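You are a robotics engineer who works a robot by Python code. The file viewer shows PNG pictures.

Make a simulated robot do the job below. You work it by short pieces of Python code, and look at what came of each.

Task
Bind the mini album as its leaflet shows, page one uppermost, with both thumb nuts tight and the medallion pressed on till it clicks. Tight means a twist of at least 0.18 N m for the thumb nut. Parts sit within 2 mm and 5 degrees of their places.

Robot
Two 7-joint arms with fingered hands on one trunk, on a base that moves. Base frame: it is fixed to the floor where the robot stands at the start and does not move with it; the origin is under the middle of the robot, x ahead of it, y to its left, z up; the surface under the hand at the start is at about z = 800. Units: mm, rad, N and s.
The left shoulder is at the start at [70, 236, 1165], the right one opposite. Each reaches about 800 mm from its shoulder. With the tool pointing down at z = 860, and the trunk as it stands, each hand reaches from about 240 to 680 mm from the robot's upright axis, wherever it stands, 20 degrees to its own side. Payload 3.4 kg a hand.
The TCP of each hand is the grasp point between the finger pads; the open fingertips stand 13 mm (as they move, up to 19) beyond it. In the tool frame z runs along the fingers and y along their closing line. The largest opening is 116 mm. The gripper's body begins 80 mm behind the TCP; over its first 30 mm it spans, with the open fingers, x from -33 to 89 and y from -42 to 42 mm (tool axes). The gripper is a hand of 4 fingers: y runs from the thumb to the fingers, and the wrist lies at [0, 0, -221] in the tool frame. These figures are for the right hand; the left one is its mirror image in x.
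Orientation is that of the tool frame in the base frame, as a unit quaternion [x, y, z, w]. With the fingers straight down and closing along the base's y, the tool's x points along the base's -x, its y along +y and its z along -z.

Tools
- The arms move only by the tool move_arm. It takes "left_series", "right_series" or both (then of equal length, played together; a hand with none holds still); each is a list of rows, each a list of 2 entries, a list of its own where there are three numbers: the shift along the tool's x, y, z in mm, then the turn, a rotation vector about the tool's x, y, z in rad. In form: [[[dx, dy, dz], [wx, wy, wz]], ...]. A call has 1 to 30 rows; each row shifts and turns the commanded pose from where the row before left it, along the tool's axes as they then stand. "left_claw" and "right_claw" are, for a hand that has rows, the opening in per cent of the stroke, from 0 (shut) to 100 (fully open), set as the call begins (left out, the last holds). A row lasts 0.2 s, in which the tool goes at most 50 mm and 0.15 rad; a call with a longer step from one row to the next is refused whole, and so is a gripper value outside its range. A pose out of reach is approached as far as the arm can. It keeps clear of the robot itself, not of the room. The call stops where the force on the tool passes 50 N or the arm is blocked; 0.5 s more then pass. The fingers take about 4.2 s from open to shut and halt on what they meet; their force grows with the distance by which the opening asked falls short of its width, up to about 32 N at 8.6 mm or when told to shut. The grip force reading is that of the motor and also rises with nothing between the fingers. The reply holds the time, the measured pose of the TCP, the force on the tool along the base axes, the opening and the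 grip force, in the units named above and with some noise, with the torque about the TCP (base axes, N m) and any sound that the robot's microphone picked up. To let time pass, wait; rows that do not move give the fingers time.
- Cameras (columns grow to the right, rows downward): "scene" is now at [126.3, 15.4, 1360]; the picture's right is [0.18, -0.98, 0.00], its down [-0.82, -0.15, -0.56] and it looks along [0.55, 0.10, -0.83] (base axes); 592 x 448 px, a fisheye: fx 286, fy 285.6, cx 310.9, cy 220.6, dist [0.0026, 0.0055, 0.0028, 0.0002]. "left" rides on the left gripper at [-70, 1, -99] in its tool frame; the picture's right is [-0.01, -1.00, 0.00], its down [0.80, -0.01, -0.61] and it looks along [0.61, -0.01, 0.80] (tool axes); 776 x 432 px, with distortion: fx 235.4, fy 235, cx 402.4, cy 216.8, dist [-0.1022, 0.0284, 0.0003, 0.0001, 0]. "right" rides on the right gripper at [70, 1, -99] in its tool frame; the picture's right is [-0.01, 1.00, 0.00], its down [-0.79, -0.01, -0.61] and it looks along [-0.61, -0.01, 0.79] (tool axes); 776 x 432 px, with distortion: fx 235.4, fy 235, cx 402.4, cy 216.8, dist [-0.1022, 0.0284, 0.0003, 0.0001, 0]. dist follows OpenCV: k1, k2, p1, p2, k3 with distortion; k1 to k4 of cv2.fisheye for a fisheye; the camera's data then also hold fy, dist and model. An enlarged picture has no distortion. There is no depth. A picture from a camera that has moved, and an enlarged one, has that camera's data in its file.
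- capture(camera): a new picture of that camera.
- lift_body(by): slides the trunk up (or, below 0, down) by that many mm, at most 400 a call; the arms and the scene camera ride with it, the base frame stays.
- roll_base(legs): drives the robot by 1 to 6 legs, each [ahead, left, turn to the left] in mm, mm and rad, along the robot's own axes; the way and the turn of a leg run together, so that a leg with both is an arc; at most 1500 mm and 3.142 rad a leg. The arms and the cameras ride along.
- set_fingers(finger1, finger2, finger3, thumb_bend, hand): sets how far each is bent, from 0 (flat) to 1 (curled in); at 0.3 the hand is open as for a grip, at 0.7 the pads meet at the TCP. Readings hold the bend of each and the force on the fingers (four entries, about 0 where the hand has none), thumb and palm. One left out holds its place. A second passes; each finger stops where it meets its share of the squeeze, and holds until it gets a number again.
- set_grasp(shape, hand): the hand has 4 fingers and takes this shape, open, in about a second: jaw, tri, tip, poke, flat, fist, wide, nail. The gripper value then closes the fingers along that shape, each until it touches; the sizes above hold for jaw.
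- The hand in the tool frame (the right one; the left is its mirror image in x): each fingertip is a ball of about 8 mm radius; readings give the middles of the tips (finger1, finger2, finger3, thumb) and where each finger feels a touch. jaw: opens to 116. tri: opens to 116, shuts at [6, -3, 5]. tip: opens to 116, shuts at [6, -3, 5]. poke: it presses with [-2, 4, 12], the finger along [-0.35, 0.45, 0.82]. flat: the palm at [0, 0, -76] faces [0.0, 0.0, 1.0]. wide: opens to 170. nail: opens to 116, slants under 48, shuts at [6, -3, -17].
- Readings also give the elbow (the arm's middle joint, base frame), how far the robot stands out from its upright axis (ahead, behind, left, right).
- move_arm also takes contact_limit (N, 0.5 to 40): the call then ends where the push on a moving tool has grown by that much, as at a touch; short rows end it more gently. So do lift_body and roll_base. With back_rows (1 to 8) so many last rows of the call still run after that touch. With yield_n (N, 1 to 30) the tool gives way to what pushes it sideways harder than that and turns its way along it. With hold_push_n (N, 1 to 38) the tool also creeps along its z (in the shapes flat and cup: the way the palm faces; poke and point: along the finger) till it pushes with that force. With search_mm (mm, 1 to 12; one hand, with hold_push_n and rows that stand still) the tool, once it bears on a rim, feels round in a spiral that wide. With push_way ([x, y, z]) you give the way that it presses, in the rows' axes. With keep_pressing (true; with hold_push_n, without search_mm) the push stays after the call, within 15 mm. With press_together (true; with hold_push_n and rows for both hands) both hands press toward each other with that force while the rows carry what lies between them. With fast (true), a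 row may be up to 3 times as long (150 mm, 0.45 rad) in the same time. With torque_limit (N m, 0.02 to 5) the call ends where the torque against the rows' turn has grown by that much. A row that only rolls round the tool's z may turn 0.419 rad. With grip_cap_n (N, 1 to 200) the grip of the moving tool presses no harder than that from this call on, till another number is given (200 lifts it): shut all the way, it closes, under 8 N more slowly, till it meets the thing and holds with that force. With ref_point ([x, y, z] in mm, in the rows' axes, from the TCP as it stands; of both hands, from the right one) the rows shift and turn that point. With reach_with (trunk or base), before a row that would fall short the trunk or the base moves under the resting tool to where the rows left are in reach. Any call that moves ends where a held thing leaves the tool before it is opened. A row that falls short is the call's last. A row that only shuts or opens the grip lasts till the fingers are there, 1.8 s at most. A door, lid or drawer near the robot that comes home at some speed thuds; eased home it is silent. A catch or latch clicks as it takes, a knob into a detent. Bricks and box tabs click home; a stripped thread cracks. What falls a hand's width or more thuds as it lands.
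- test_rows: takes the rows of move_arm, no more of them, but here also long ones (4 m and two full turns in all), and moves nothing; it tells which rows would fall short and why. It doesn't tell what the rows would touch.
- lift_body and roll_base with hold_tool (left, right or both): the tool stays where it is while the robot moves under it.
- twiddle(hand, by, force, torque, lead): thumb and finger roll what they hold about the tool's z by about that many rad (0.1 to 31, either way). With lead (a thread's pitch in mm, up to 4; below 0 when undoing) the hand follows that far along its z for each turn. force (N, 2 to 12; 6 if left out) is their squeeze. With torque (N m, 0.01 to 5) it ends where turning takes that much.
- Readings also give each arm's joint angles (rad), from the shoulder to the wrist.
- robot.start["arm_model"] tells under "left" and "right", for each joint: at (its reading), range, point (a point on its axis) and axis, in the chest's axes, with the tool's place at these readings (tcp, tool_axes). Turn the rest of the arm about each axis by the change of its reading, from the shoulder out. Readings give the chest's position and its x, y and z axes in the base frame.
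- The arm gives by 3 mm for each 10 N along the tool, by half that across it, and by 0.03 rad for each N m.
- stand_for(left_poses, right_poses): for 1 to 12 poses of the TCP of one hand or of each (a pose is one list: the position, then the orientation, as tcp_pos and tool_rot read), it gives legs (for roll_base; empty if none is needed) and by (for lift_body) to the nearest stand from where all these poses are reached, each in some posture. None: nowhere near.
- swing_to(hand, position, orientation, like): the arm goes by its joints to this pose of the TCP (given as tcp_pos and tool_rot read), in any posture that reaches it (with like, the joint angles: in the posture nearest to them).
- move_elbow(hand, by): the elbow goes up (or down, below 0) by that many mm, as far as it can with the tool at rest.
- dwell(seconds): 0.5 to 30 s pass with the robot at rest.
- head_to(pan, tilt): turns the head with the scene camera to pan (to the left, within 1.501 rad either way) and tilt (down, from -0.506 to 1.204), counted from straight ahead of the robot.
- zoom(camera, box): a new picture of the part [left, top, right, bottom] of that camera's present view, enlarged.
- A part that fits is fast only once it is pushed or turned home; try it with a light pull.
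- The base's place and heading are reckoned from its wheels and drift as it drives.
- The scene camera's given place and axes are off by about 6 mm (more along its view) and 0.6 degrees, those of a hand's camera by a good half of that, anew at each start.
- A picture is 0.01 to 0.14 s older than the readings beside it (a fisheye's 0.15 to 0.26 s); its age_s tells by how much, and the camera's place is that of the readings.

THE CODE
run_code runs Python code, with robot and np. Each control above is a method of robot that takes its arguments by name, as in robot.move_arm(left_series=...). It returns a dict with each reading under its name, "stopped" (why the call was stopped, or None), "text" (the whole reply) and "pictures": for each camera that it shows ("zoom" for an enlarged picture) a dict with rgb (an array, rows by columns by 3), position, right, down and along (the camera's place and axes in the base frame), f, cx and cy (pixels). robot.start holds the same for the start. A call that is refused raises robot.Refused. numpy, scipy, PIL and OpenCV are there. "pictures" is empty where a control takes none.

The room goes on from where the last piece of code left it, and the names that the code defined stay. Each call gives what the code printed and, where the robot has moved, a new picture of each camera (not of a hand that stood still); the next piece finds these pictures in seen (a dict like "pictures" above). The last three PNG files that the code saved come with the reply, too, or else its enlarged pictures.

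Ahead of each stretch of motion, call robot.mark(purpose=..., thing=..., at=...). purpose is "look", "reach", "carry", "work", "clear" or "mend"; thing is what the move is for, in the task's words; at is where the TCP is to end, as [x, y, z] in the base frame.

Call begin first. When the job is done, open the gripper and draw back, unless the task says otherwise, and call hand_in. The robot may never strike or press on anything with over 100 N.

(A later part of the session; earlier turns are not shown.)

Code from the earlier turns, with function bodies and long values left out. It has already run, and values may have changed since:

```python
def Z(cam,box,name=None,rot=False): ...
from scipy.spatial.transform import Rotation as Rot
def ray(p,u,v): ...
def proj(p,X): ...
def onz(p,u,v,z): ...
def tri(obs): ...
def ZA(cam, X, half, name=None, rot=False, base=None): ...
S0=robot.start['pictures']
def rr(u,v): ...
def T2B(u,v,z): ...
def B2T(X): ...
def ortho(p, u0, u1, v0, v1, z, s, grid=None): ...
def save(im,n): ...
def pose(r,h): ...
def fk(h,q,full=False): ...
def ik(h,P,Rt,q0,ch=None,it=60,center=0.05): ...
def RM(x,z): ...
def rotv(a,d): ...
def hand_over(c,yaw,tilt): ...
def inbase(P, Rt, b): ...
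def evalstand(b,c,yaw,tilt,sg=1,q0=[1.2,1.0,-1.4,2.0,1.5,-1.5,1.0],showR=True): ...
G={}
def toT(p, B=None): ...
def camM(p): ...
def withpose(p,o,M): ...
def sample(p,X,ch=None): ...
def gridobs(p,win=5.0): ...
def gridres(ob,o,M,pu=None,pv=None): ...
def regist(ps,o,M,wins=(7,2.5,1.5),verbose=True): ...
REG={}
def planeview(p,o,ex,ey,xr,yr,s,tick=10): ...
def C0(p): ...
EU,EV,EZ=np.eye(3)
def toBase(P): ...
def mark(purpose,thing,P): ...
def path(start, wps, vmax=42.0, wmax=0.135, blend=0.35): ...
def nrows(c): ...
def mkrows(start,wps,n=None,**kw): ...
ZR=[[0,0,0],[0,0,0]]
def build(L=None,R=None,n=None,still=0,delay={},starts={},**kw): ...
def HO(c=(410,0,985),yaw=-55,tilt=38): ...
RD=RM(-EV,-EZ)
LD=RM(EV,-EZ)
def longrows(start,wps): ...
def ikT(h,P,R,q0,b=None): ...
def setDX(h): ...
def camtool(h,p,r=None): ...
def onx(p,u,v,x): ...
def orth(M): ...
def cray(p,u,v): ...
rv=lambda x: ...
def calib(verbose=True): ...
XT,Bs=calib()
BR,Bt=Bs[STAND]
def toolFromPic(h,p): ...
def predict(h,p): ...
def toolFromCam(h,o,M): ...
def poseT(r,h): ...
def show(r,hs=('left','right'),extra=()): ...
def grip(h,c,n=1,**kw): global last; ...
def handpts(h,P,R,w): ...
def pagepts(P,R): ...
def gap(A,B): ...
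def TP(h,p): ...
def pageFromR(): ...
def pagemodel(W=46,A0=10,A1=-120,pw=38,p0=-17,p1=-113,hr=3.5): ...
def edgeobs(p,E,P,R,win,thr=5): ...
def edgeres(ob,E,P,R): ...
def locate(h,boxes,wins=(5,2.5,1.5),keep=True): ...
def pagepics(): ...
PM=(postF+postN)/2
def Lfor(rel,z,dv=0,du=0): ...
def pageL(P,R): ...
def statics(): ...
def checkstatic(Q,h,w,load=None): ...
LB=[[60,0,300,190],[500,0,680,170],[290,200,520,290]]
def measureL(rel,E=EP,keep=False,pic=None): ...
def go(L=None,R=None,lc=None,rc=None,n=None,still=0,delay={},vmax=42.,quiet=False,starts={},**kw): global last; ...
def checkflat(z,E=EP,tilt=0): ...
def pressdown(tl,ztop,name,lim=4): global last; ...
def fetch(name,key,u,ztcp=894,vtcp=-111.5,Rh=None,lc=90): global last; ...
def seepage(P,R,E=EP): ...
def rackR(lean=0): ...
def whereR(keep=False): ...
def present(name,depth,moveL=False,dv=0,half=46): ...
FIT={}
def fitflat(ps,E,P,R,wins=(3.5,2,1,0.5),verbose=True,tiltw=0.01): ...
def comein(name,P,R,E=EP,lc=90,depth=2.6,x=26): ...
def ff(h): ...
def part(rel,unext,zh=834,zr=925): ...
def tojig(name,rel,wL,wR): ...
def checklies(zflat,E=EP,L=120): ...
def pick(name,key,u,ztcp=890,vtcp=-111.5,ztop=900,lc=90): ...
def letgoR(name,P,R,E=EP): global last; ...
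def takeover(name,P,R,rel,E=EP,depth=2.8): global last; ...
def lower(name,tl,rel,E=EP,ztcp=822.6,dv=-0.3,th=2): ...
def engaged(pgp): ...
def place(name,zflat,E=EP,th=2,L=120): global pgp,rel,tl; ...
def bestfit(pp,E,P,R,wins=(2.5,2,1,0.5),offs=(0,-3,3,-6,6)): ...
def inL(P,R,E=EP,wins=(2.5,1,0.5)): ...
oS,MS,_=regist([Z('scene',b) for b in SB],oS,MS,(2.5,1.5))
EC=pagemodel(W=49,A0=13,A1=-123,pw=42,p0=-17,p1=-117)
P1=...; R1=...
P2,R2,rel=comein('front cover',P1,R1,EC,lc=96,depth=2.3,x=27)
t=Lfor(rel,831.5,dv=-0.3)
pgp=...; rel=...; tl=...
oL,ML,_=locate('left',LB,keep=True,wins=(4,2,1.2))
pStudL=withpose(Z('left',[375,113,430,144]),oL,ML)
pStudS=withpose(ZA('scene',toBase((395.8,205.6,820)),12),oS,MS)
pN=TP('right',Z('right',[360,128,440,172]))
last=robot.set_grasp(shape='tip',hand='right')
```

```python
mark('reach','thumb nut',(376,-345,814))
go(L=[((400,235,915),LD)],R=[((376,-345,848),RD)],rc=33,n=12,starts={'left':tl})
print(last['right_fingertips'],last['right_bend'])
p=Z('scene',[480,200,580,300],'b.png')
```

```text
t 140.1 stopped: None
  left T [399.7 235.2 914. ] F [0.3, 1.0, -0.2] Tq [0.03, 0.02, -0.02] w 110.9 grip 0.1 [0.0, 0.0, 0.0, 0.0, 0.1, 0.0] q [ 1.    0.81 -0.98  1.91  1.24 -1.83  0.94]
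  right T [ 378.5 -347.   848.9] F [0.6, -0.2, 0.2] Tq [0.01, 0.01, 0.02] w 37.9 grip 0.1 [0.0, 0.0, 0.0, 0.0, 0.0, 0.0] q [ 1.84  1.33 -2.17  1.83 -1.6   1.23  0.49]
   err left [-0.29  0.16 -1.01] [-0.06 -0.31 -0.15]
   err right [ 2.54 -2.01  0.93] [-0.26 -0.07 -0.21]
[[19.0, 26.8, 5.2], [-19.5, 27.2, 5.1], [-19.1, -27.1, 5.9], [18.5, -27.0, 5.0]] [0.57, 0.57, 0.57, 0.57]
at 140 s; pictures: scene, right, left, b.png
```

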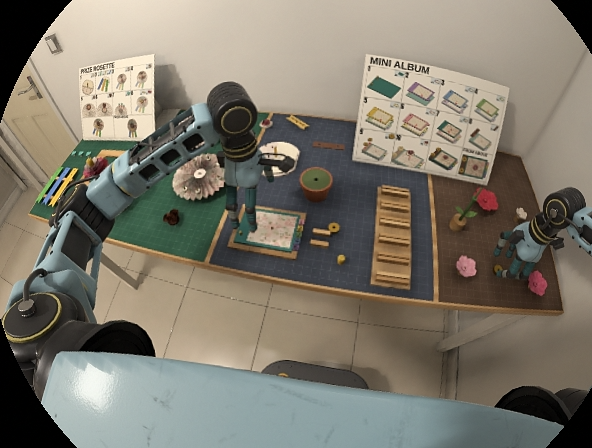

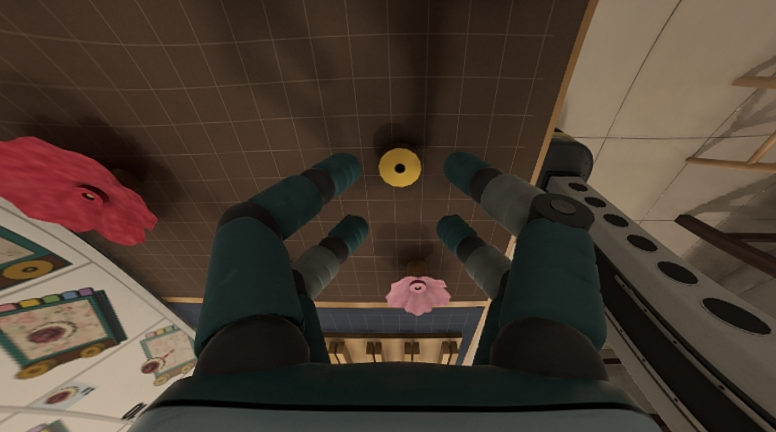

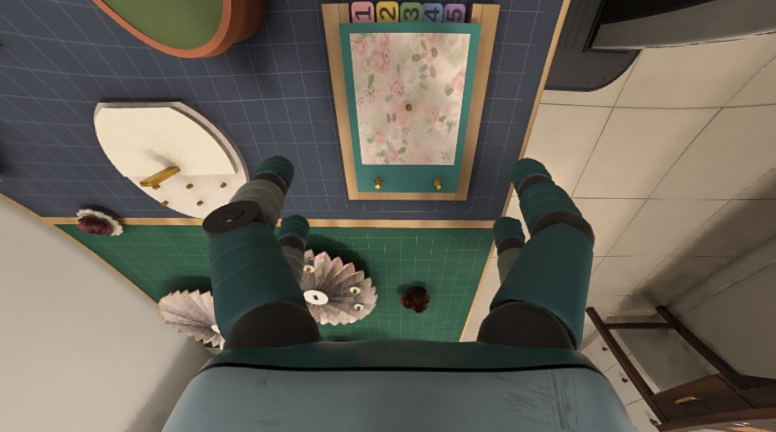

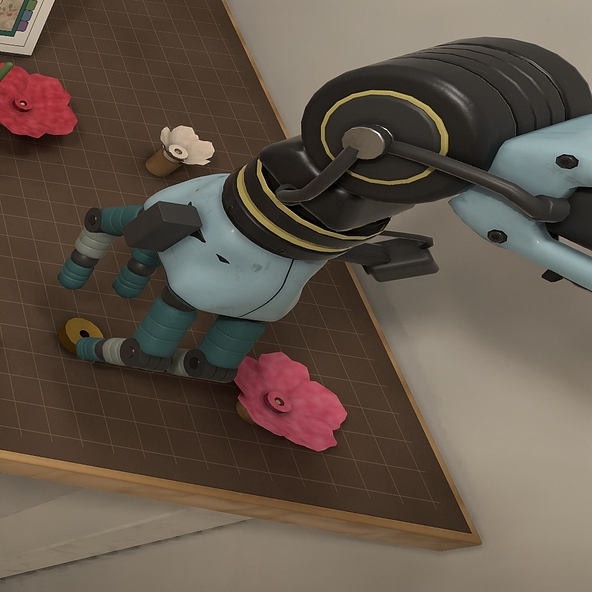

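```python
print(last['right_shape'])
oL,ML,_=locate('left',[[60,0,330,150],[220,0,560,220],[0,100,150,240]],keep=True)
pStudL2=withpose(Z('left',[380,90,440,124]),oL,ML);pMedL=withpose(Z('left',[65,200,135,240]),oL,ML);pPostL2=withpose(Z('left',[360,165,455,200]),oL,ML)
def nutmodel(Rc=13.05,hr=3.3):
    E=[];ap=Rc*np.cos(np.pi/14)
    for k in range(14):
        t=2*np.pi*k/14+np.pi/2;n=np.array([np.cos(t),np.sin(t)])
        for s in (-1.8,-0.6,0.6,1.8): E.append((*(ap*n+s*np.array([-n[1],n[0]])),*n,0))
    for t in np.linspace(0,2*np.pi,32,endpoint=False): E.append((hr*np.cos(t),hr*np.sin(t),np.cos(t),np.sin(t),7))
    return np.array(E)
EN=nutmodel()
RN=rotv(EZ,6.8)@RD
pN=TP('right',Z('right',[355,142,445,192]))
c=onz(TP('right',seen['right']),400,168,812);print(c)
Pn,Rn=fitflat([pN],EN,c,RN,(1.5,0.8,0.4),tiltw=0.3);print(Pn,np.degrees(Rot.from_matrix(Rn@RD.T).as_rotvec()))
save(np.hstack([pMedL['rgb'],pN['rgb']]),'a.png')
c=(c+Pn)/2
t=(np.array([c[0],c[1],814.0])-RN@[19,0,0],RN)
mark('reach','thumb nut',t[0]);go(R=[t],vmax=12,contact_limit=3)
pN=TP('right',Z('right',[320,120,490,215],'b.png'))
Pn,Rn=fitflat([pN],EN,c,RN,(3,1.5,0.8,0.4),tiltw=0.3);PR,RR=poseT(last,'right');print('nut in R',RR.T@(Pn-PR),np.degrees(Rot.from_matrix(RR.T@Rn).as_rotvec()),last['right_fingertips'])
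```

```text
tip
   grid n 238 mad 0.023 o [ 398.76  165.08 1015.46]
   tool vs predicted [0.23 0.29 0.22] [-0.06 -0.04 -0.02]
[ 380.19 -350.52  812.  ]
   fit mad 0.005 True {0: (56, -0.0), 7: (32, 0.01)}
[ 380.17 -350.94  813.61] [-0.01 -0.07  6.79]
t 142.2 stopped: None
  right T [ 376.3 -332.5  813.5] F [0.4, -0.3, 1.1] Tq [0.05, 0.0, 0.02] w 37.9 grip 0.0 [0.6, 0.0, 0.6, 0.0, 0.0, 0.0] q [ 1.75  1.27 -2.18  1.81 -1.62  1.13  0.42]
  * right_touch [[19.2, 30.1, 14.5], None, [-18.4, -29.4, 13.9], None]
   err right [-1.59 -0.6  -0.47] [-0.01  0.06 -0.12]
   fit mad 0.004 True {0: (56, -0.0), 7: (32, 0.0)}
nut in R [19.31 -0.08 -0.2 ] [ 0.1  -0.06 -0.09] [[19.0, 26.8, 5.2], [-19.5, 27.2, 5.1], [-19.1, -27.1, 5.9], [18.5, -27.0, 5.0]]
at 142 s; pictures: scene, right, a.png, b.png
```

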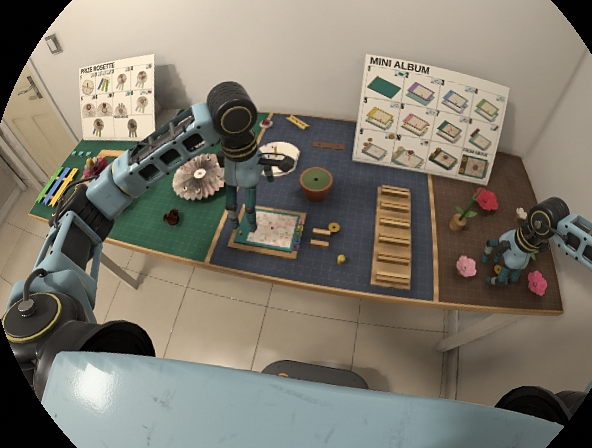

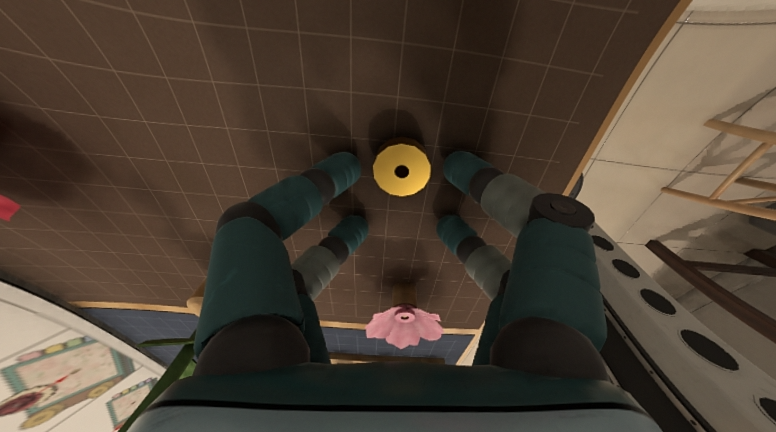

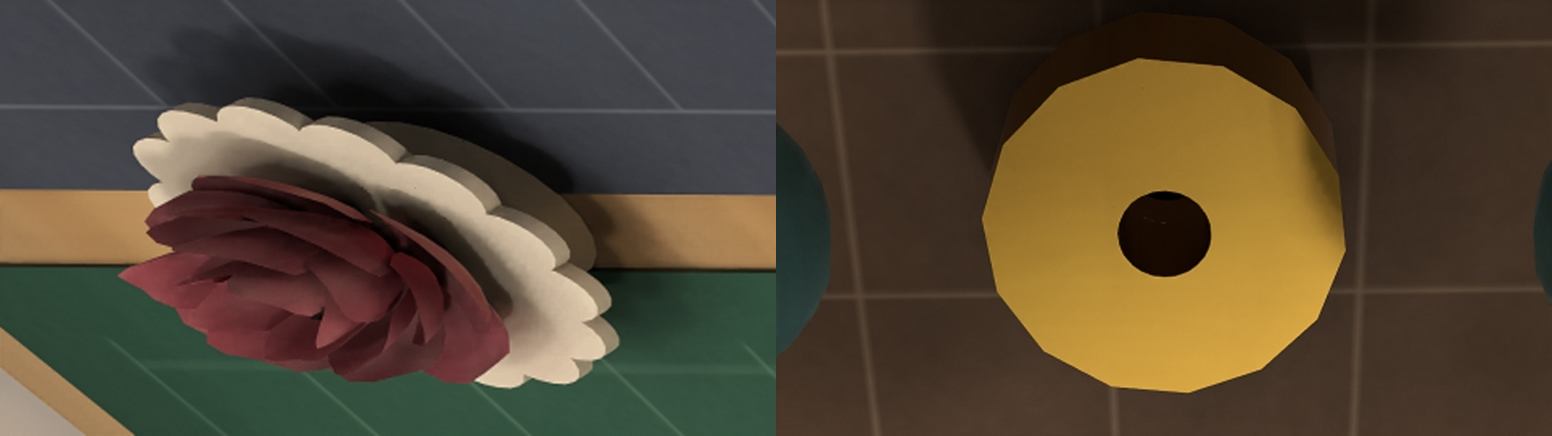

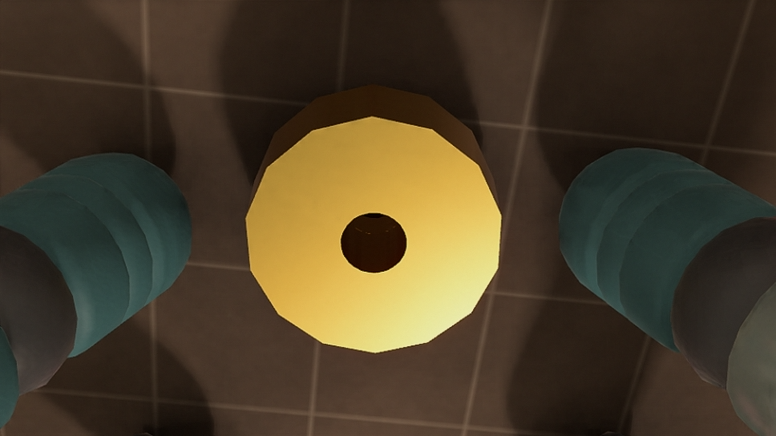

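```python
EN=nutmodel(13.334,3.37)
grip('right',0,grip_cap_n=12)
def nutInR(guess=(18.5,0,2),pic='b.png',R0=np.eye(3)):
    p=Z('right',[340,130,465,215],pic);q=withpose(p,*XT['right'])
    P,R=fitflat([q],EN,np.array(guess,float),R0,(2.5,1.5,0.8,0.4),tiltw=0.005);print('nut in R',P,np.degrees(Rot.from_matrix(R).as_rotvec()));return P,R
relN=nutInR()
```

```text
t 144.4 stopped: None
  right T [ 375.8 -332.6  813.3] F [-0.4, -0.3, -0.1] Tq [-0.04, 0.03, 0.0] w 13.3 grip 11.5 [11.8, 0.1, 0.0, 0.0, 10.9, 0.0] q [ 1.75  1.27 -2.18  1.81 -1.62  1.13  0.42]
  * left_mean force [0.15, 0.0, -0.03]
  * right_mean force [0.02, 0.06, 2.02]
  * right_touch [[18.9, 13.2, 4.9], None, None, [18.1, -11.9, 3.7]]
   right_fingertips [[18.7, 18.1, 4.0], [-18.0, 5.1, 4.2], [-19.0, -5.9, 4.2], [18.4, -16.3, 3.8]]
   fit mad 0.007 True {0: (47, 0.0), 7: (32, 0.0)}
nut in R [18.09  0.26  1.71] [ 0.16 -0.24 -7.09]
at 144 s; pictures: scene, right, b.png
```

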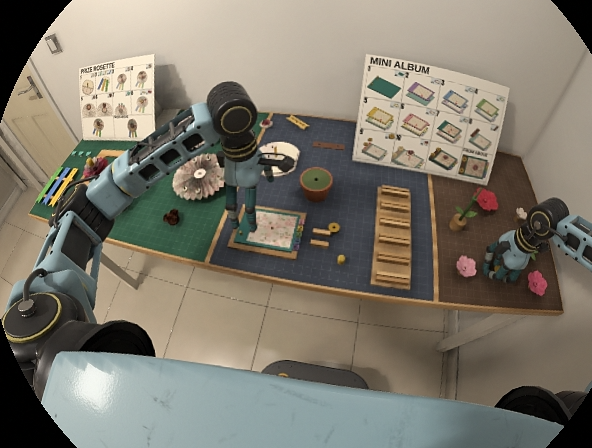

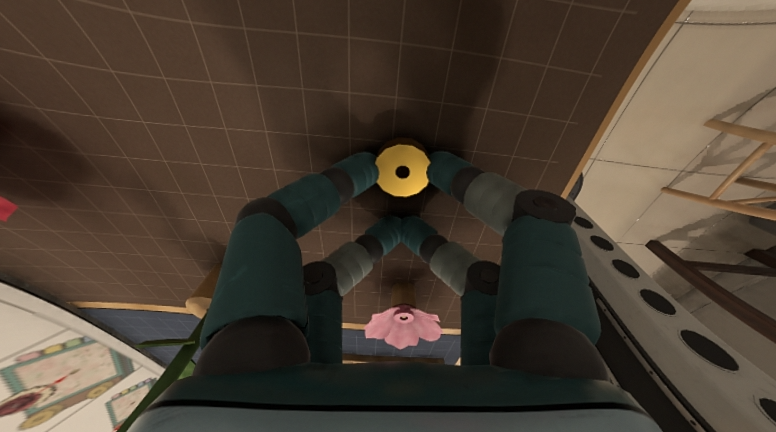

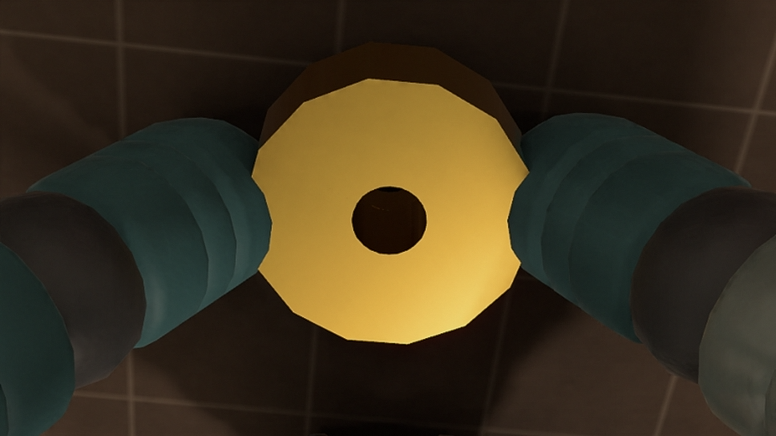

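```python
def standT(u,v,hd,lift=0):
    P=toBase((u,v,0));return (P[0],P[1],0.24+np.radians(hd),lift)
print('now',BR@np.array([-57.5,30.3,0])+Bt)
for q4 in (0.1,0.3,0.5,0.7,2.2,2.3,2.4,2.5):
    _,_,pp,_=fk('left',[1,1,-1,q4,1,-1,0],True);print(q4,round(np.linalg.norm(pp[5]-pp[1])),end='; ')
print()
def evals(b,items):
    print('stand',b)
    for h,name,P,R in items:
        q0=np.array(last[h+'_joint angles'])
        q,e,m,el,wr=ikT(h,P,R,q0,standT(*b));print('  %-8s'%name,q,'err %.3f margin %.2f'%(e,m),el.round(),wr.round())
items=[('left','strip',(715,122,812),LD),('left','place+',(395,273,828),rotv(EZ,90)@LD),('left','place-',(395,273,828),rotv(EZ,-90)@LD),('left','med',(778,333,820),LD),('left','stud',(396,206,840),LD),
('right','postF',(423,292,840),RD),('right','postN',(367,292,840),RD),('right','nut1',(440,80,814),rotv(EZ,-50)@RD)]
evals((130,180,-8,0),items)
evals((130,180,-8,-90),items[:1]+items[3:4])
evals((135,70,0,0),items)
evals((110,-90,0,0),items[:3])
qq=lambda P,R:list(toBase(P))+list(Rot.from_matrix(BR.T@R).as_quat())
print(robot.stand_for(left_poses=[qq(*i[2:]) for i in (items[0],items[2],items[3],items[4])],right_poses=[qq(*i[2:]) for i in items[5:]])['text'])
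```

```text
now [-50.11  41.56   0.76]
0.1 579; 0.3 579; 0.5 573; 0.7 562; 2.2 314; 2.3 289; 2.4 264; 2.5 238; 
stand (130, 180, -8, 0)
  strip    [ 1.26 -0.17 -1.33  0.43  1.18 -1.41  0.72] err 0.000 margin 0.23 [ 325.  164. 1092.] [ 587.   21. 1033.]
  place+   [ 0.11  0.6  -0.79  2.49  0.56 -2.01  2.84] err 0.045 margin 0.00 [115. 375. 933.] [ 250.  127. 1049.]
  place-   [ 1.12  0.88 -1.69  2.49  1.03 -1.52  0.2 ] err 0.000 margin 0.02 [ 245.  431. 1078.] [ 250.  127. 1049.]
  med      [ 1.24  0.33 -1.26  0.65  1.23 -1.44  0.43] err 0.000 margin 0.56 [ 327.  300. 1089.] [ 621.  238. 1041.]
  stud     [ 1.28  0.57 -1.75  2.34  1.16 -1.51  1.94] err 0.000 margin 0.17 [ 304.  361. 1092.] [ 260.   61. 1061.]
  postF    [ 1.4  -0.23 -1.78  1.57 -1.74  1.4   1.7 ] err 0.000 margin 0.17 [ 325. -146. 1116.] [ 275.  150. 1061.]
  postN    [ 1.38 -0.25 -1.8   1.73 -1.78  1.42  1.88] err 0.000 margin 0.15 [ 322. -140. 1111.] [ 220.  142. 1061.]
  nut1     [ 1.26  0.57 -1.73  2.12 -1.97  1.44  2.34] err 0.000 margin 0.39 [ 303. -358. 1086.] [ 320.  -58. 1035.]
stand (130, 180, -8, -90)
  strip    [ 1.44 -0.03 -1.46  0.7   1.4  -1.55  0.86] err 0.000 margin 0.37 [ 341.  200. 1135.] [ 587.   21. 1123.]
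  med      [ 1.44  0.43 -1.43  0.82  1.43 -1.56  0.52] err 0.000 margin 0.45 [ 329.  325. 1138.] [ 621.  238. 1131.]
stand (135, 70, 0, 0)
  strip    [ 1.24  0.03 -1.4   0.73  1.24 -1.43  0.69] err 0.000 margin 0.44 [ 332.  219. 1084.] [ 580.   49. 1033.]
  place+   [ 0.2   1.09 -0.75  2.51  0.89 -1.69  2.73] err 0.045 margin 0.00 [ 119.  471. 1031.] [ 267.  205. 1043.]
  place-   [ 0.83  1.23 -1.39  2.51  1.01 -1.48 -0.26] err 0.048 margin 0.00 [ 160.  486. 1092.] [ 268.  205. 1044.]
  med      [ 1.33  0.09 -1.14  0.11  1.13 -1.38  0.01] err 0.041 margin 0.08 [ 333.  276. 1096.] [ 633.  258. 1042.]
  stud     [ 1.14  0.92 -1.64  2.49  1.08 -1.53  1.58] err 0.000 margin 0.03 [ 241.  437. 1086.] [ 261.  134. 1061.]
  postF    [ 1.27 -0.4  -1.69  1.16 -1.82  1.48  1.67] err 0.158 margin 0.00 [ 299. -102. 1092.] [ 320.  200. 1051.]
  postN    [ 1.21 -0.4  -1.71  1.31 -1.88  1.53  1.83] err 0.180 margin 0.00 [ 295. -102. 1079.] [ 269.  200. 1048.]
  nut1     [ 1.23  0.32 -1.72  1.99 -1.97  1.48  2.59] err 0.000 margin 0.41 [ 322. -294. 1073.] [ 305.    8. 1035.]
stand (110, -90, 0, 0)
  strip    [ 1.22  0.37 -1.32  0.82  1.26 -1.43  0.43] err 0.000 margin 0.57 [ 322.  309. 1083.] [ 606.  209. 1033.]
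  place+   [ 0.45  1.78 -1.    2.35  1.31 -1.06  2.27] err 0.000 margin 0.16 [  70.  510. 1204.] [ 286.  361. 1049.]
  place-   [ 0.5   1.77 -1.05  2.35  1.31 -1.07 -0.87] err 0.000 margin 0.16 [  68.  510. 1201.] [ 286.  361. 1049.]
legs: [[300.0, 225.0, 0.0], [0.0, 0.0, -0.524]]
by: 100.0
at 144 s; pictures: scene
```

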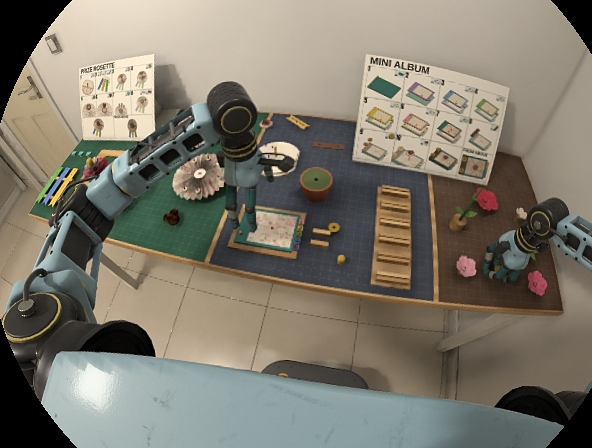

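```python
s0=withpose(S0['scene'],*REG['S0'][:2]);r0=withpose(S0['right'],*REG['R0'][:2])
s1=withpose(robot.capture(camera='scene')['pictures']['scene'],oS,MS)
r1=withpose(S0['right'],*REG['R1'][:2])
print('leaflet top left',tri([(s0,271,58),(s1,366,55),(r1,412,368)]))
print('leaflet bottom left',tri([(s0,276,171),(s1,353,162),(r1,411,217)]))
print('pot hole',tri([(s0,240,201),(s1,317,178),(r0,571,118),(r1,458,172)]))
evals((125,70,0,0),items[:1]+[('left','strip180',(715,122,812),RD)])
evals((20,235,0,0),items[1:3]+items[5:])
evals((160,220,0,0),items[3:5])
p=withpose(Z('scene',[290,105,380,175],'a.png'),oS,MS);pS_strip=p
```

```text
leaflet top left (array([ 833.68,   47.51, 1056.56]), [2.7, 2.74, 0.04])
leaflet bottom left (array([660.52,  47.36, 805.85]), [2.69, 3.78, 1.1])
pot hole (array([521.13, 124.39, 865.75]), [2.2, 1.95, 0.68, 0.45])
stand (125, 70, 0, 0)
  strip    [ 1.25 -0.03 -1.36  0.59  1.21 -1.43  0.61] err 0.000 margin 0.37 [ 331.  200. 1087.] [ 590.   49. 1033.]
  strip180 [ 1.01 -0.4   0.61  0.7  -0.8  -1.58  3.  ] err 0.389 margin 0.00 [ 301.  146. 1049.] [ 605.  139. 1025.]
stand (20, 235, 0, 0)
  place+   [ 0.77  0.37 -1.14  1.9   0.88 -1.84  2.83] err 0.000 margin 0.17 [263. 313. 986.] [ 375.   36. 1049.]
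  place-   [ 1.31  0.45 -1.68  1.9   1.28 -1.43 -0.1 ] err 0.000 margin 0.57 [ 319.  332. 1099.] [ 375.   36. 1049.]
  postF    [ 1.46  0.11 -1.78  1.55 -1.68  1.35  1.47] err 0.000 margin 0.51 [ 343. -236. 1130.] [ 403.   55. 1061.]
  postN    [ 1.47  0.12 -1.81  1.75 -1.71  1.34  1.66] err 0.000 margin 0.53 [ 343. -241. 1133.] [ 347.   55. 1061.]
  nut1     [ 1.29  0.81 -1.66  1.91 -1.86  1.36  2.02] err 0.000 margin 0.60 [ 270. -414. 1105.] [ 419. -157. 1035.]
stand (160, 220, 0, 0)
  med      [ 1.28 -0.01 -1.27  0.42  1.17 -1.42  0.41] err 0.000 margin 0.38 [ 334.  206. 1096.] [ 618.  110. 1041.]
  stud     [ 1.35  0.22 -1.8   2.18  1.23 -1.47  1.99] err 0.000 margin 0.34 [ 335.  270. 1100.] [ 236.  -16. 1061.]
at 144 s; pictures: a.png
```

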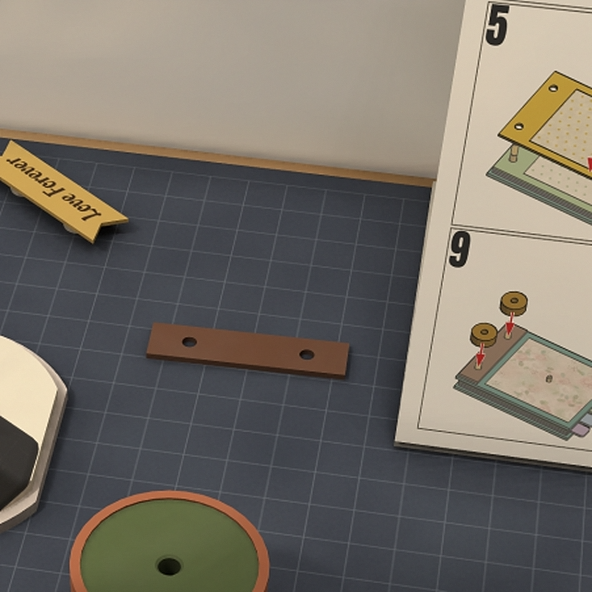

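```python
PR,RR=poseT(last,'right')
mark('carry','thumb nut',(310,-150,950))
go(R=[(PR+[0,0,25],RR,12),(PR+[0,0,100],RR,35),((310,-150,950),RD)],L=[((450,130,950),rotv(EZ,-95)@LD)])
relN=nutInR(relN[0],None,relN[1])
if FIT['ok'] and ff('right')[[0,3]].min()>5:
    mark('reach','binding strip',(715,122,812))
    last=robot.set_grasp(shape='nail',hand='left');print(last['left_fingertips'],last['left_width'])
    last=robot.roll_base(legs=[[185,20,0]]);show(last,extra=('robot x, y, heading','left_fingertips'))
save(np.zeros((8,8,3),np.uint8),'a.png')
```

```text
t 147.7 stopped: None
  left T [450.2 129.  951.6] F [0.1, 0.5, 0.4] Tq [0.04, 0.03, -0.01] w 110.9 grip 0.1 [0.0, 0.0, 0.1, 0.0, 0.0, 0.1] q [ 1.3   0.43 -1.2   1.54  1.31 -1.82 -0.62]
  right T [ 309.3 -150.   950. ] F [-0.3, -0.3, -0.4] Tq [0.02, 0.02, 0.02] w 13.3 grip 11.7 [11.1, 0.1, 0.0, 0.1, 11.1, 0.0] q [ 1.95  1.08 -1.94  2.3  -1.46  1.42  1.18]
  * right_touch [[19.1, 12.3, 4.1], None, None, [17.9, -11.6, 4.6]]
   err left [ 0.18 -1.01  1.55] [0.16 0.26 0.21]
   err right [-0.68 -0.04  0.01] [ 0.32 -0.18  0.29]
   fit mad 0.012 True {0: (47, -0.0), 7: (32, 0.02)}
nut in R [18.08  0.39  1.7 ] [ 0.41 -0.13 -7.23]
[[-19.8, 66.2, 5.1], [19.3, 65.5, 5.0], [19.0, -66.3, 5.1], [-18.4, -66.0, 4.2]] 115.4
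t 150.7 stopped: None
  left T [637.9 149.8 950.7] F [-0.1, 0.1, -0.1] Tq [0.0, 0.03, -0.01] w 115.3 grip 0.1 [0.0, 0.1, 0.1, 0.1, 0.1, 0.0] q [ 1.3   0.43 -1.2   1.54  1.31 -1.82 -0.62]
  right T [ 497.6 -131.6  948.3] F [0.0, 0.0, 0.1] Tq [-0.02, -0.02, 0.0] w 13.8 grip 12.0 [11.1, 0.0, 0.0, 0.0, 11.1, 0.0] q [ 1.95  1.08 -1.94  2.3  -1.46  1.42  1.18]
  * right_touch [[19.3, 13.0, 4.1], None, None, [17.9, -11.7, 4.1]]
   robot x, y, heading [117.5, 95.5, 0.235]
   left_fingertips [[-19.8, 66.2, 5.1], [19.3, 65.5, 5.0], [19.0, -66.3, 5.1], [-18.4, -66.0, 4.2]]
at 151 s; pictures: scene, right, left, a.png
```

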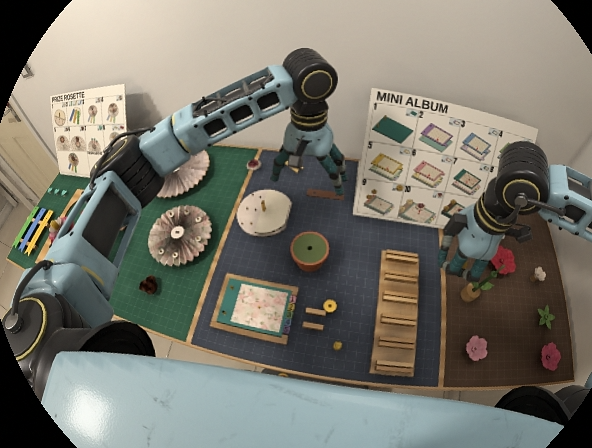

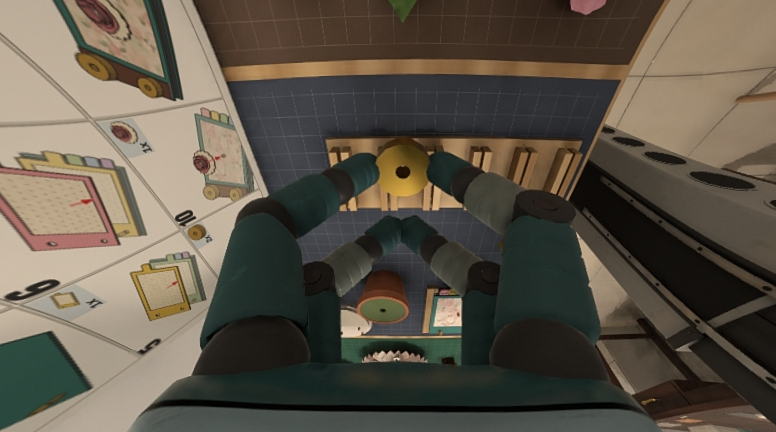

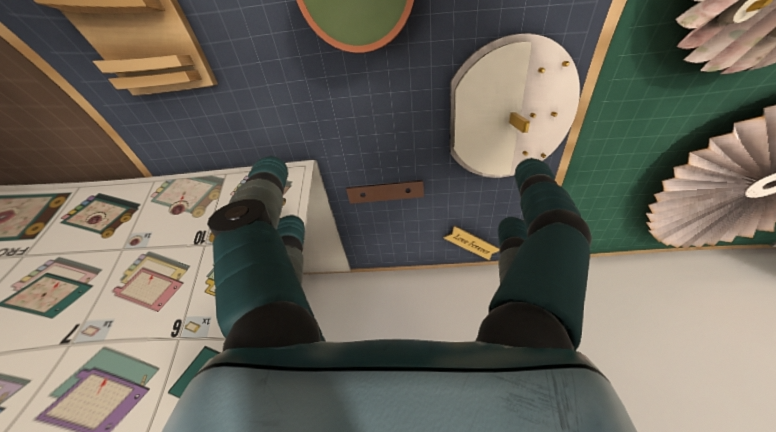

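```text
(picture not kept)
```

```python
STAND=2
oL,ML,psL=locate('left',[[100,0,460,180],[300,110,540,270],[380,0,620,130]],wins=(8,4,2,1.2))
oR,MR,psR=locate('right',[[210,60,420,180],[400,60,620,180],[330,190,490,350]],wins=(8,4,2,1.2))
XT_old=XT;XT,Bs=calib(False);BR,Bt=Bs[STAND]
for h in XT: print(h,XT[h][0],XT_old[h][0],np.degrees(Rot.from_matrix(XT[h][1]@XT_old[h][1].T).as_rotvec()))
def scenepose(boxes):
    ps=[Z('scene',b) for b in boxes];q=toT(ps[0],(BR,Bt));q0=toT(G['S0'][0],Bs[0]);o0,M0,_=REG['S0']
    o=q['position']+camM(q)@camM(q0).T@(o0-q0['position']);M=camM(q)@camM(q0).T@M0
    o2,M2,_=regist(ps,o,M,(6,3,1.5));print('   scene vs predicted',o2-o);return o2,M2
oS,MS=scenepose([[190,240,310,360],[290,240,420,370],[240,150,360,260],[340,210,450,330]])
pSt=withpose(Z('left',[335,165,435,220]),oL,ML)
pMedS=withpose(ZA('scene',toBase((778,333,810)),14),oS,MS)
pNut1S=withpose(ZA('scene',toBase((427,67,810)),20),oS,MS)
a=planeview(pSt,(715,122,802.5),-EV,-EU,(-55,55),(-20,20),12,5);b=planeview(pS_strip,(715,122,802.5),-EV,-EU,(-55,55),(-20,20),12,5)
save(np.vstack([a,b]),'a.png');save(pMedS['rgb'],'b.png')
```

```text
grid n 442 mad 0.029 o [ 567.86  155.15 1051.68]
   tool vs predicted [-0.2  -0.82 -0.47] [-0.01  0.02  0.13]
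   grid n 202 mad 0.031 o [ 494.93 -199.61 1044.14]
   tool vs predicted [-1.63 -0.18  0.2 ] [ 0.   -0.02  0.08]
left [ -70.32   -0.22 -101.59] [ -70.59   -0.35 -101.11] [-0.02 -0.01 -0.07]
right [ 67.04   1.15 -96.48] [ 67.2    1.02 -96.08] [ 0.05  0.05 -0.12]
   grid n 824 mad 0.047 o [ 257.83   74.84 1369.92]
   scene vs predicted [-2.2  -0.75  0.93]
at 151 s; pictures: a.png, b.png
```

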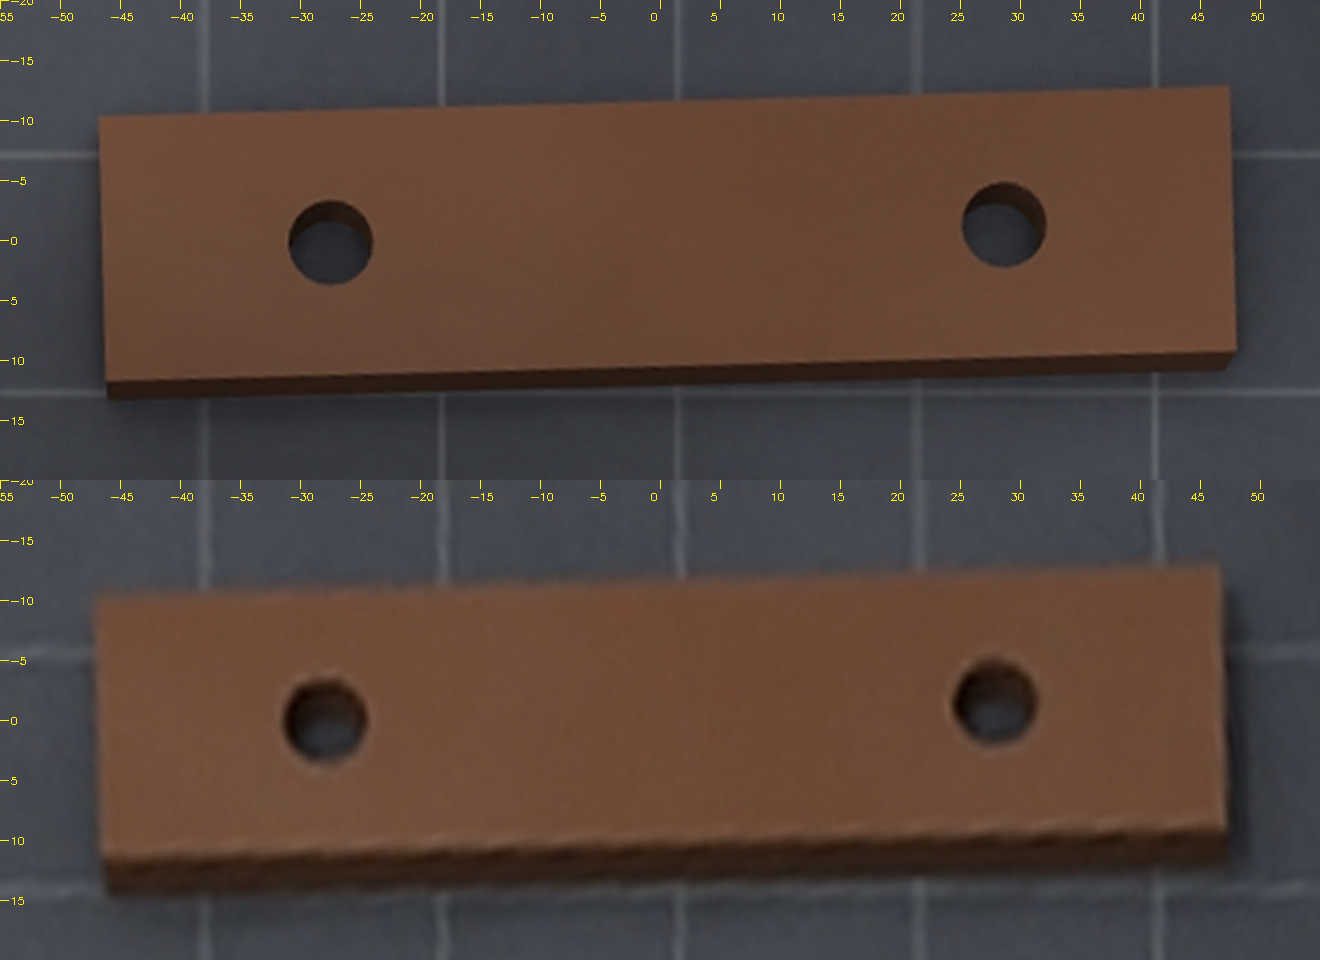

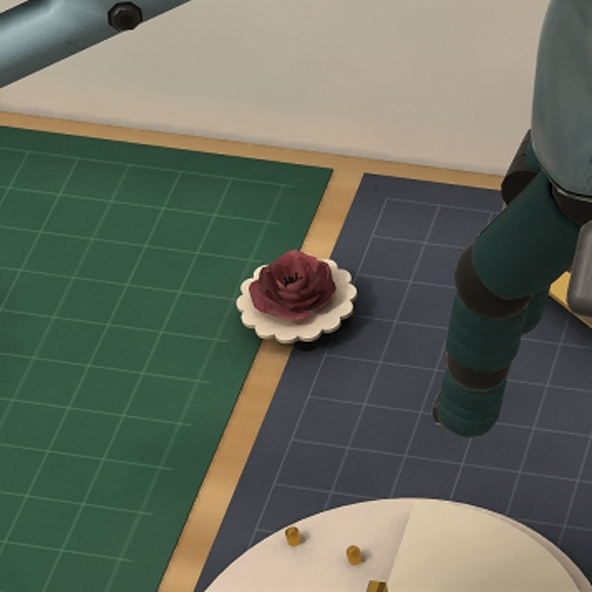

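```python
def stripmodel(L=47,W=11,hr=3.5):
    E=[]
    for x in np.arange(-L+1.5,L-1,1.5): E+=[(x,W,0,1,0),(x,-W,0,-1,1)]
    for y in np.arange(-W+1,W-.5,1.): E+=[(L,y,1,0,3),(-L,y,-1,0,4)]
    for t in np.linspace(0,2*np.pi,24,endpoint=False):
        for k,s in enumerate((1,-1)): E+=[(s*28+hr*np.cos(t),hr*np.sin(t),np.cos(t),np.sin(t),7+k)]
    return np.array(E)
ES=stripmodel()
RS=rotv(EZ,1.55)@RD;SC=np.array([715.4,121.4,802.8])
LEAF=np.array([(660+f*174,v,805+f*252,3) for f in np.linspace(0,1,50) for v in (47,30,0,-40)])
w=[((690,135,900),rotv(EZ,-150)@LD),((SC[0],SC[1],840),RS)]
a,Q=build(L=w,n=16);n=len(Q['left'])
g=[round(gap(np.r_[LEAF,statics()],handpts('left',*q,max(32,116-5.2*max(0,i-1))))) for i,q in enumerate(Q['left'])];print(g)
print(robot.test_rows(left_series=a['left_series']+[[[0,0,38],[0,0,0]]])['text'])
if min(g)>8:
    mark('reach','binding strip',(SC[0],SC[1],808));go(L=w,n=16,lc=28,starts={'left':toolFromCam('left',oL,ML)})
    print(last['left_fingertips'],last['left_bend'])
    p=Z('left',[290,120,520,290],'a.png');p=ZA('scene',toBase((715,121,840)),35,'b.png')
```

```text
[83, 82, 78, 73, 69, 66, 64, 64, 65, 62, 58, 54, 49, 40, 32, 26, 23]
every row is in reach
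left fingertips at the last pose, as now bent (base frame): [[599.0, 288.0, 797.0], [609.0, 251.0, 797.0], [736.0, 286.0, 797.0], [726.0, 322.0, 798.0]]
t 154.3 stopped: None
  left T [714.  120.9 840.7] F [0.5, 0.6, -0.4] Tq [0.02, -0.02, 0.02] w 32.3 grip 0.0 [0.0, 0.0, 0.1, 0.0, 0.1, 0.0] q [ 1.28  0.12 -1.36  0.88  1.24 -1.51 -2.38]
  * right_touch [[19.0, 11.9, 4.2], None, None, [18.0, -11.7, 3.6]]
   err left [-1.37 -0.51  0.66] [-0.26  0.33  0.07]
[[-18.5, 23.8, -16.2], [19.1, 23.8, -17.0], [18.9, -24.6, -17.8], [-19.0, -24.4, -17.8]] [0.62, 0.62, 0.62, 0.48]
at 154 s; pictures: scene, left, a.png, b.png
```

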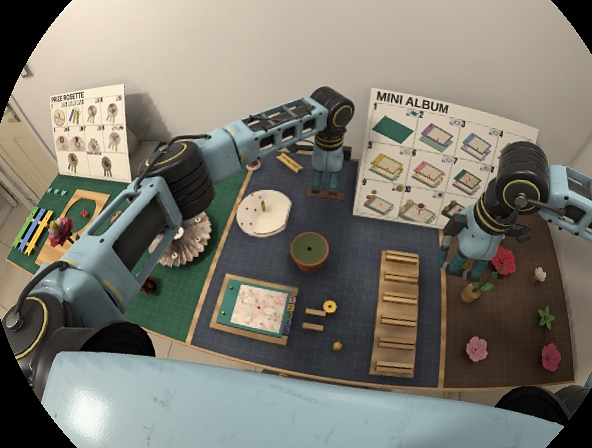

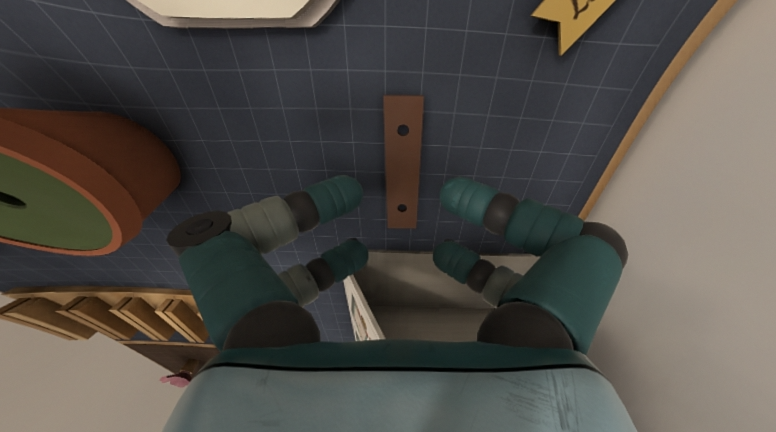

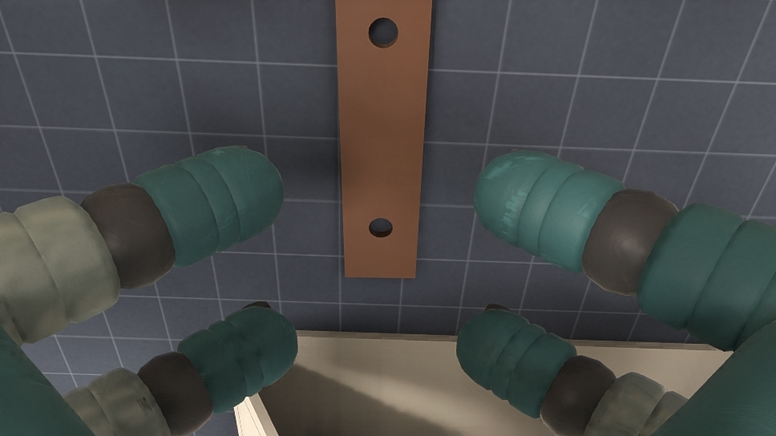

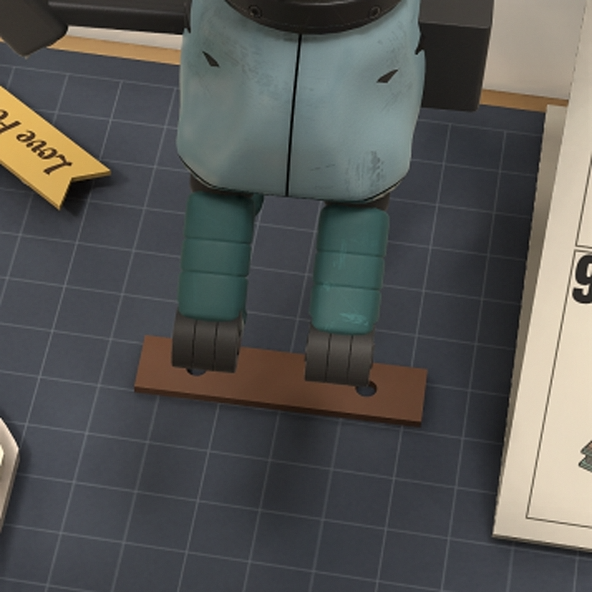

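```python
LB2=[[0,0,380,150],[400,0,700,190],[290,120,520,290]]
oL,ML,psL=locate('left',LB2,wins=(4,2,1.2));tl=toolFromCam('left',oL,ML)
Ps,Rs=fitflat([withpose(Z('left',[330,85,480,240]),oL,ML)],ES,SC,RS,(1.5,0.8,0.4),tiltw=1);print(Ps,np.degrees(Rot.from_matrix(Rs@RD.T).as_rotvec()))
go(L=[((Ps[0],Ps[1],798),RS)],starts={'left':tl},vmax=14)
last=robot.move_arm(left_series=[ZR]*5,hold_push_n=3);show(last,['left'],extra=('left_fingertips',))
oL,ML,psL=locate('left',LB2,wins=(4,2,1.2),keep=False);tl=toolFromCam('left',oL,ML);print(tl[0],'strip in L',tl[1].T@(Ps-tl[0]))
save(psL[2]['rgb'],'a.png')
```

```text
grid n 178 mad 0.030 o [713.72 191.5  942.23]
   tool vs predicted [ 1.18 -0.01  0.2 ] [ 0.08 -0.02  0.22]
   fit mad 0.020 True {0: (61, 0.01), 1: (61, 0.01), 3: (21, 0.02), 4: (21, -0.01), 7: (24, -0.02), 8: (24, -0.02)}
[715.04 121.39 803.2 ] [ 0.16 -0.04  1.49]
t 156.3 stopped: None
  left T [715.5 120.7 798.5] F [-0.7, 0.4, -0.5] Tq [0.02, 0.02, -0.01] w 32.3 grip 0.2 [0.0, 0.1, 0.1, 0.1, 0.0, 0.1] q [ 1.21  0.09 -1.38  0.79  1.2  -1.42 -2.42]
  * right_touch [[19.3, 12.6, 3.5], None, None, [17.9, -12.1, 4.7]]
   err left [ 0.45 -0.64  0.53] [ 0.03 -0.41 -0.48]
t 157.7 stopped: None
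  left T [715.  121.9 793. ] F [-0.6, -0.3, -0.1] Tq [-0.02, 0.0, 0.0] w 32.3 grip 0.0 [0.0, 0.0, 0.0, 0.0, 0.0, 0.1] q [ 1.21  0.08 -1.39  0.78  1.2  -1.41 -2.43]
  * left_mean force [-0.11, 0.15, -0.11]
  * right_mean force [-0.04, 0.09, -0.43]
  * right_touch [[18.9, 13.2, 4.6], None, None, [17.4, -12.5, 4.5]]
   left_fingertips [[-18.5, 23.8, -16.2], [19.1, 23.8, -17.0], [18.9, -24.6, -17.8], [-19.0, -24.4, -17.8]]
   grid n 87 mad 0.010 o [713.97 192.14 894.58]
   tool vs predicted [ 0.89  0.07 -0.11] [ 0.04 -0.06  0.04]
[715.93 121.93 792.93] strip in L [  0.51   0.81 -10.28]
at 158 s; pictures: scene, left, a.png
```

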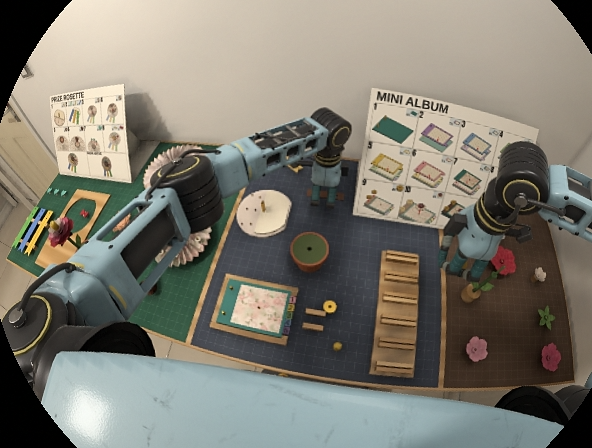

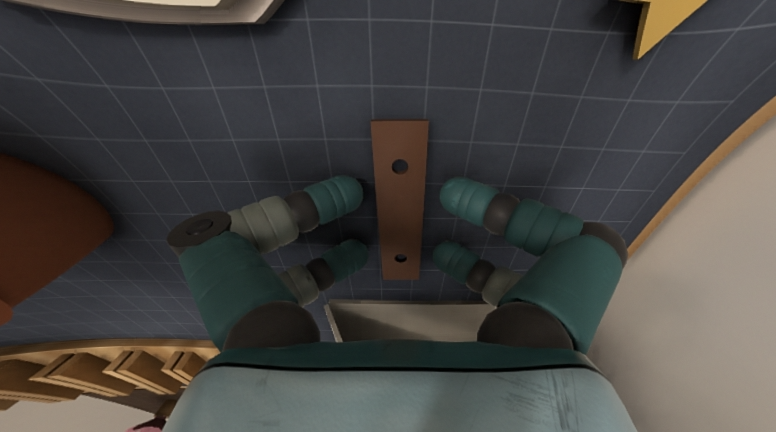

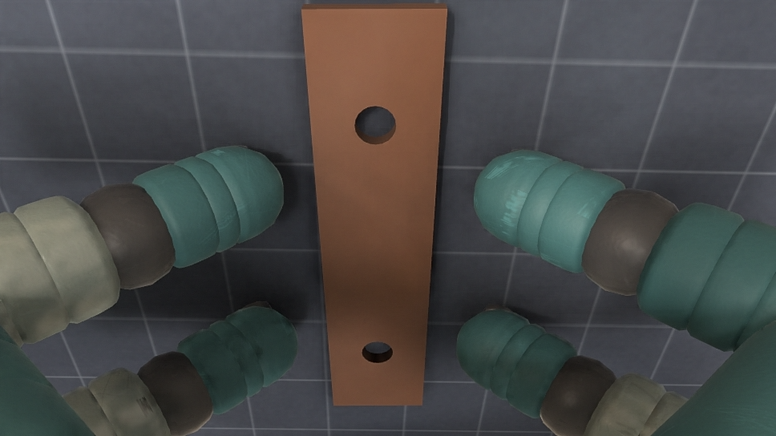

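```python
last=robot.move_arm(left_series=[ZR]*4,hold_push_n=3);show(last,['left'],extra=('left_fingertips',))
if max(last['left_force'][2],last['left_mean force'][2])>1.0 or ff('left').max()>0.4:
    last=robot.move_arm(left_series=[ZR]*10,left_claw=0,grip_cap_n=5,hold_push_n=3);show(last,['left'],extra=('left_fingertips','right_finger forces'))
def stripInL(guess,R0=np.eye(3),pic='a.png'):
    q=withpose(Z('left',[300,110,510,300],pic),*XT['left']);q2=withpose(Z('left',[350,200,450,300]),*XT['left'])
    P,R=fitflat([q,q2],ES,np.array(guess,float),R0,(2.5,1.5,0.8,0.4),tiltw=0.005);print('strip in L',P,np.degrees(Rot.from_matrix(R).as_rotvec()));return P,R
relS=stripInL((0.5,0.3,-10.5))
```

```text
t 158.6 stopped: None
  left T [716.5 121.4 791.6] F [0.1, -0.5, 3.3] Tq [-0.03, 0.08, -0.01] w 32.0 grip 0.0 [1.4, 2.0, 0.0, 0.0, 0.1, 0.1] q [ 1.2   0.07 -1.39  0.76  1.2  -1.41 -2.43]
  * left_mean force [-0.45, -0.12, 1.28]
  * left_touch [[-18.8, 22.5, -7.9], [18.9, 22.6, -7.6], None, None]
  * right_mean force [-0.06, -0.32, -0.11]
  * right_touch [[18.5, 13.0, 3.8], None, None, [18.0, -11.2, 4.2]]
   left_fingertips [[-18.5, 23.8, -16.2], [19.4, 23.6, -17.1], [18.9, -24.6, -17.8], [-19.0, -24.4, -17.8]]
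t 161.8 stopped: None
  left T [717.  121.6 792. ] F [-0.1, -0.3, 2.3] Tq [0.01, -0.02, 0.01] w 12.1 grip 5.3 [4.3, 4.1, 3.7, 0.1, 3.9, 0.0] q [ 1.2   0.07 -1.38  0.76  1.2  -1.41 -2.43]
  * left_mean force [-0.1, -0.34, 3.0]
  * left_touch [[-18.9, 11.5, -9.8], [18.6, 11.7, -10.6], [18.8, -9.9, -9.9], [-17.8, -10.1, -9.8]]
  * right_mean force [0.06, -0.12, -0.43]
  * right_touch [[19.0, 12.4, 4.1], None, None, [18.7, -11.6, 4.4]]
   left_fingertips [[-18.4, 14.9, -18.0], [19.2, 14.6, -18.1], [18.7, -13.2, -18.0], [-19.2, -13.4, -17.8]]
   right_finger forces [11.1, 0.1, 0.1, 0.0, 11.2, 0.0]
   fit mad 0.020 True {0: (54, 0.0), 1: (56, 0.01), 3: (42, 0.06), 4: (21, -0.01), 7: (48, -0.01), 8: (24, -0.02)}
strip in L [ -0.     1.34 -11.26] [-0.39 -0.06 -0.17]
at 162 s; pictures: scene, left, a.png
```

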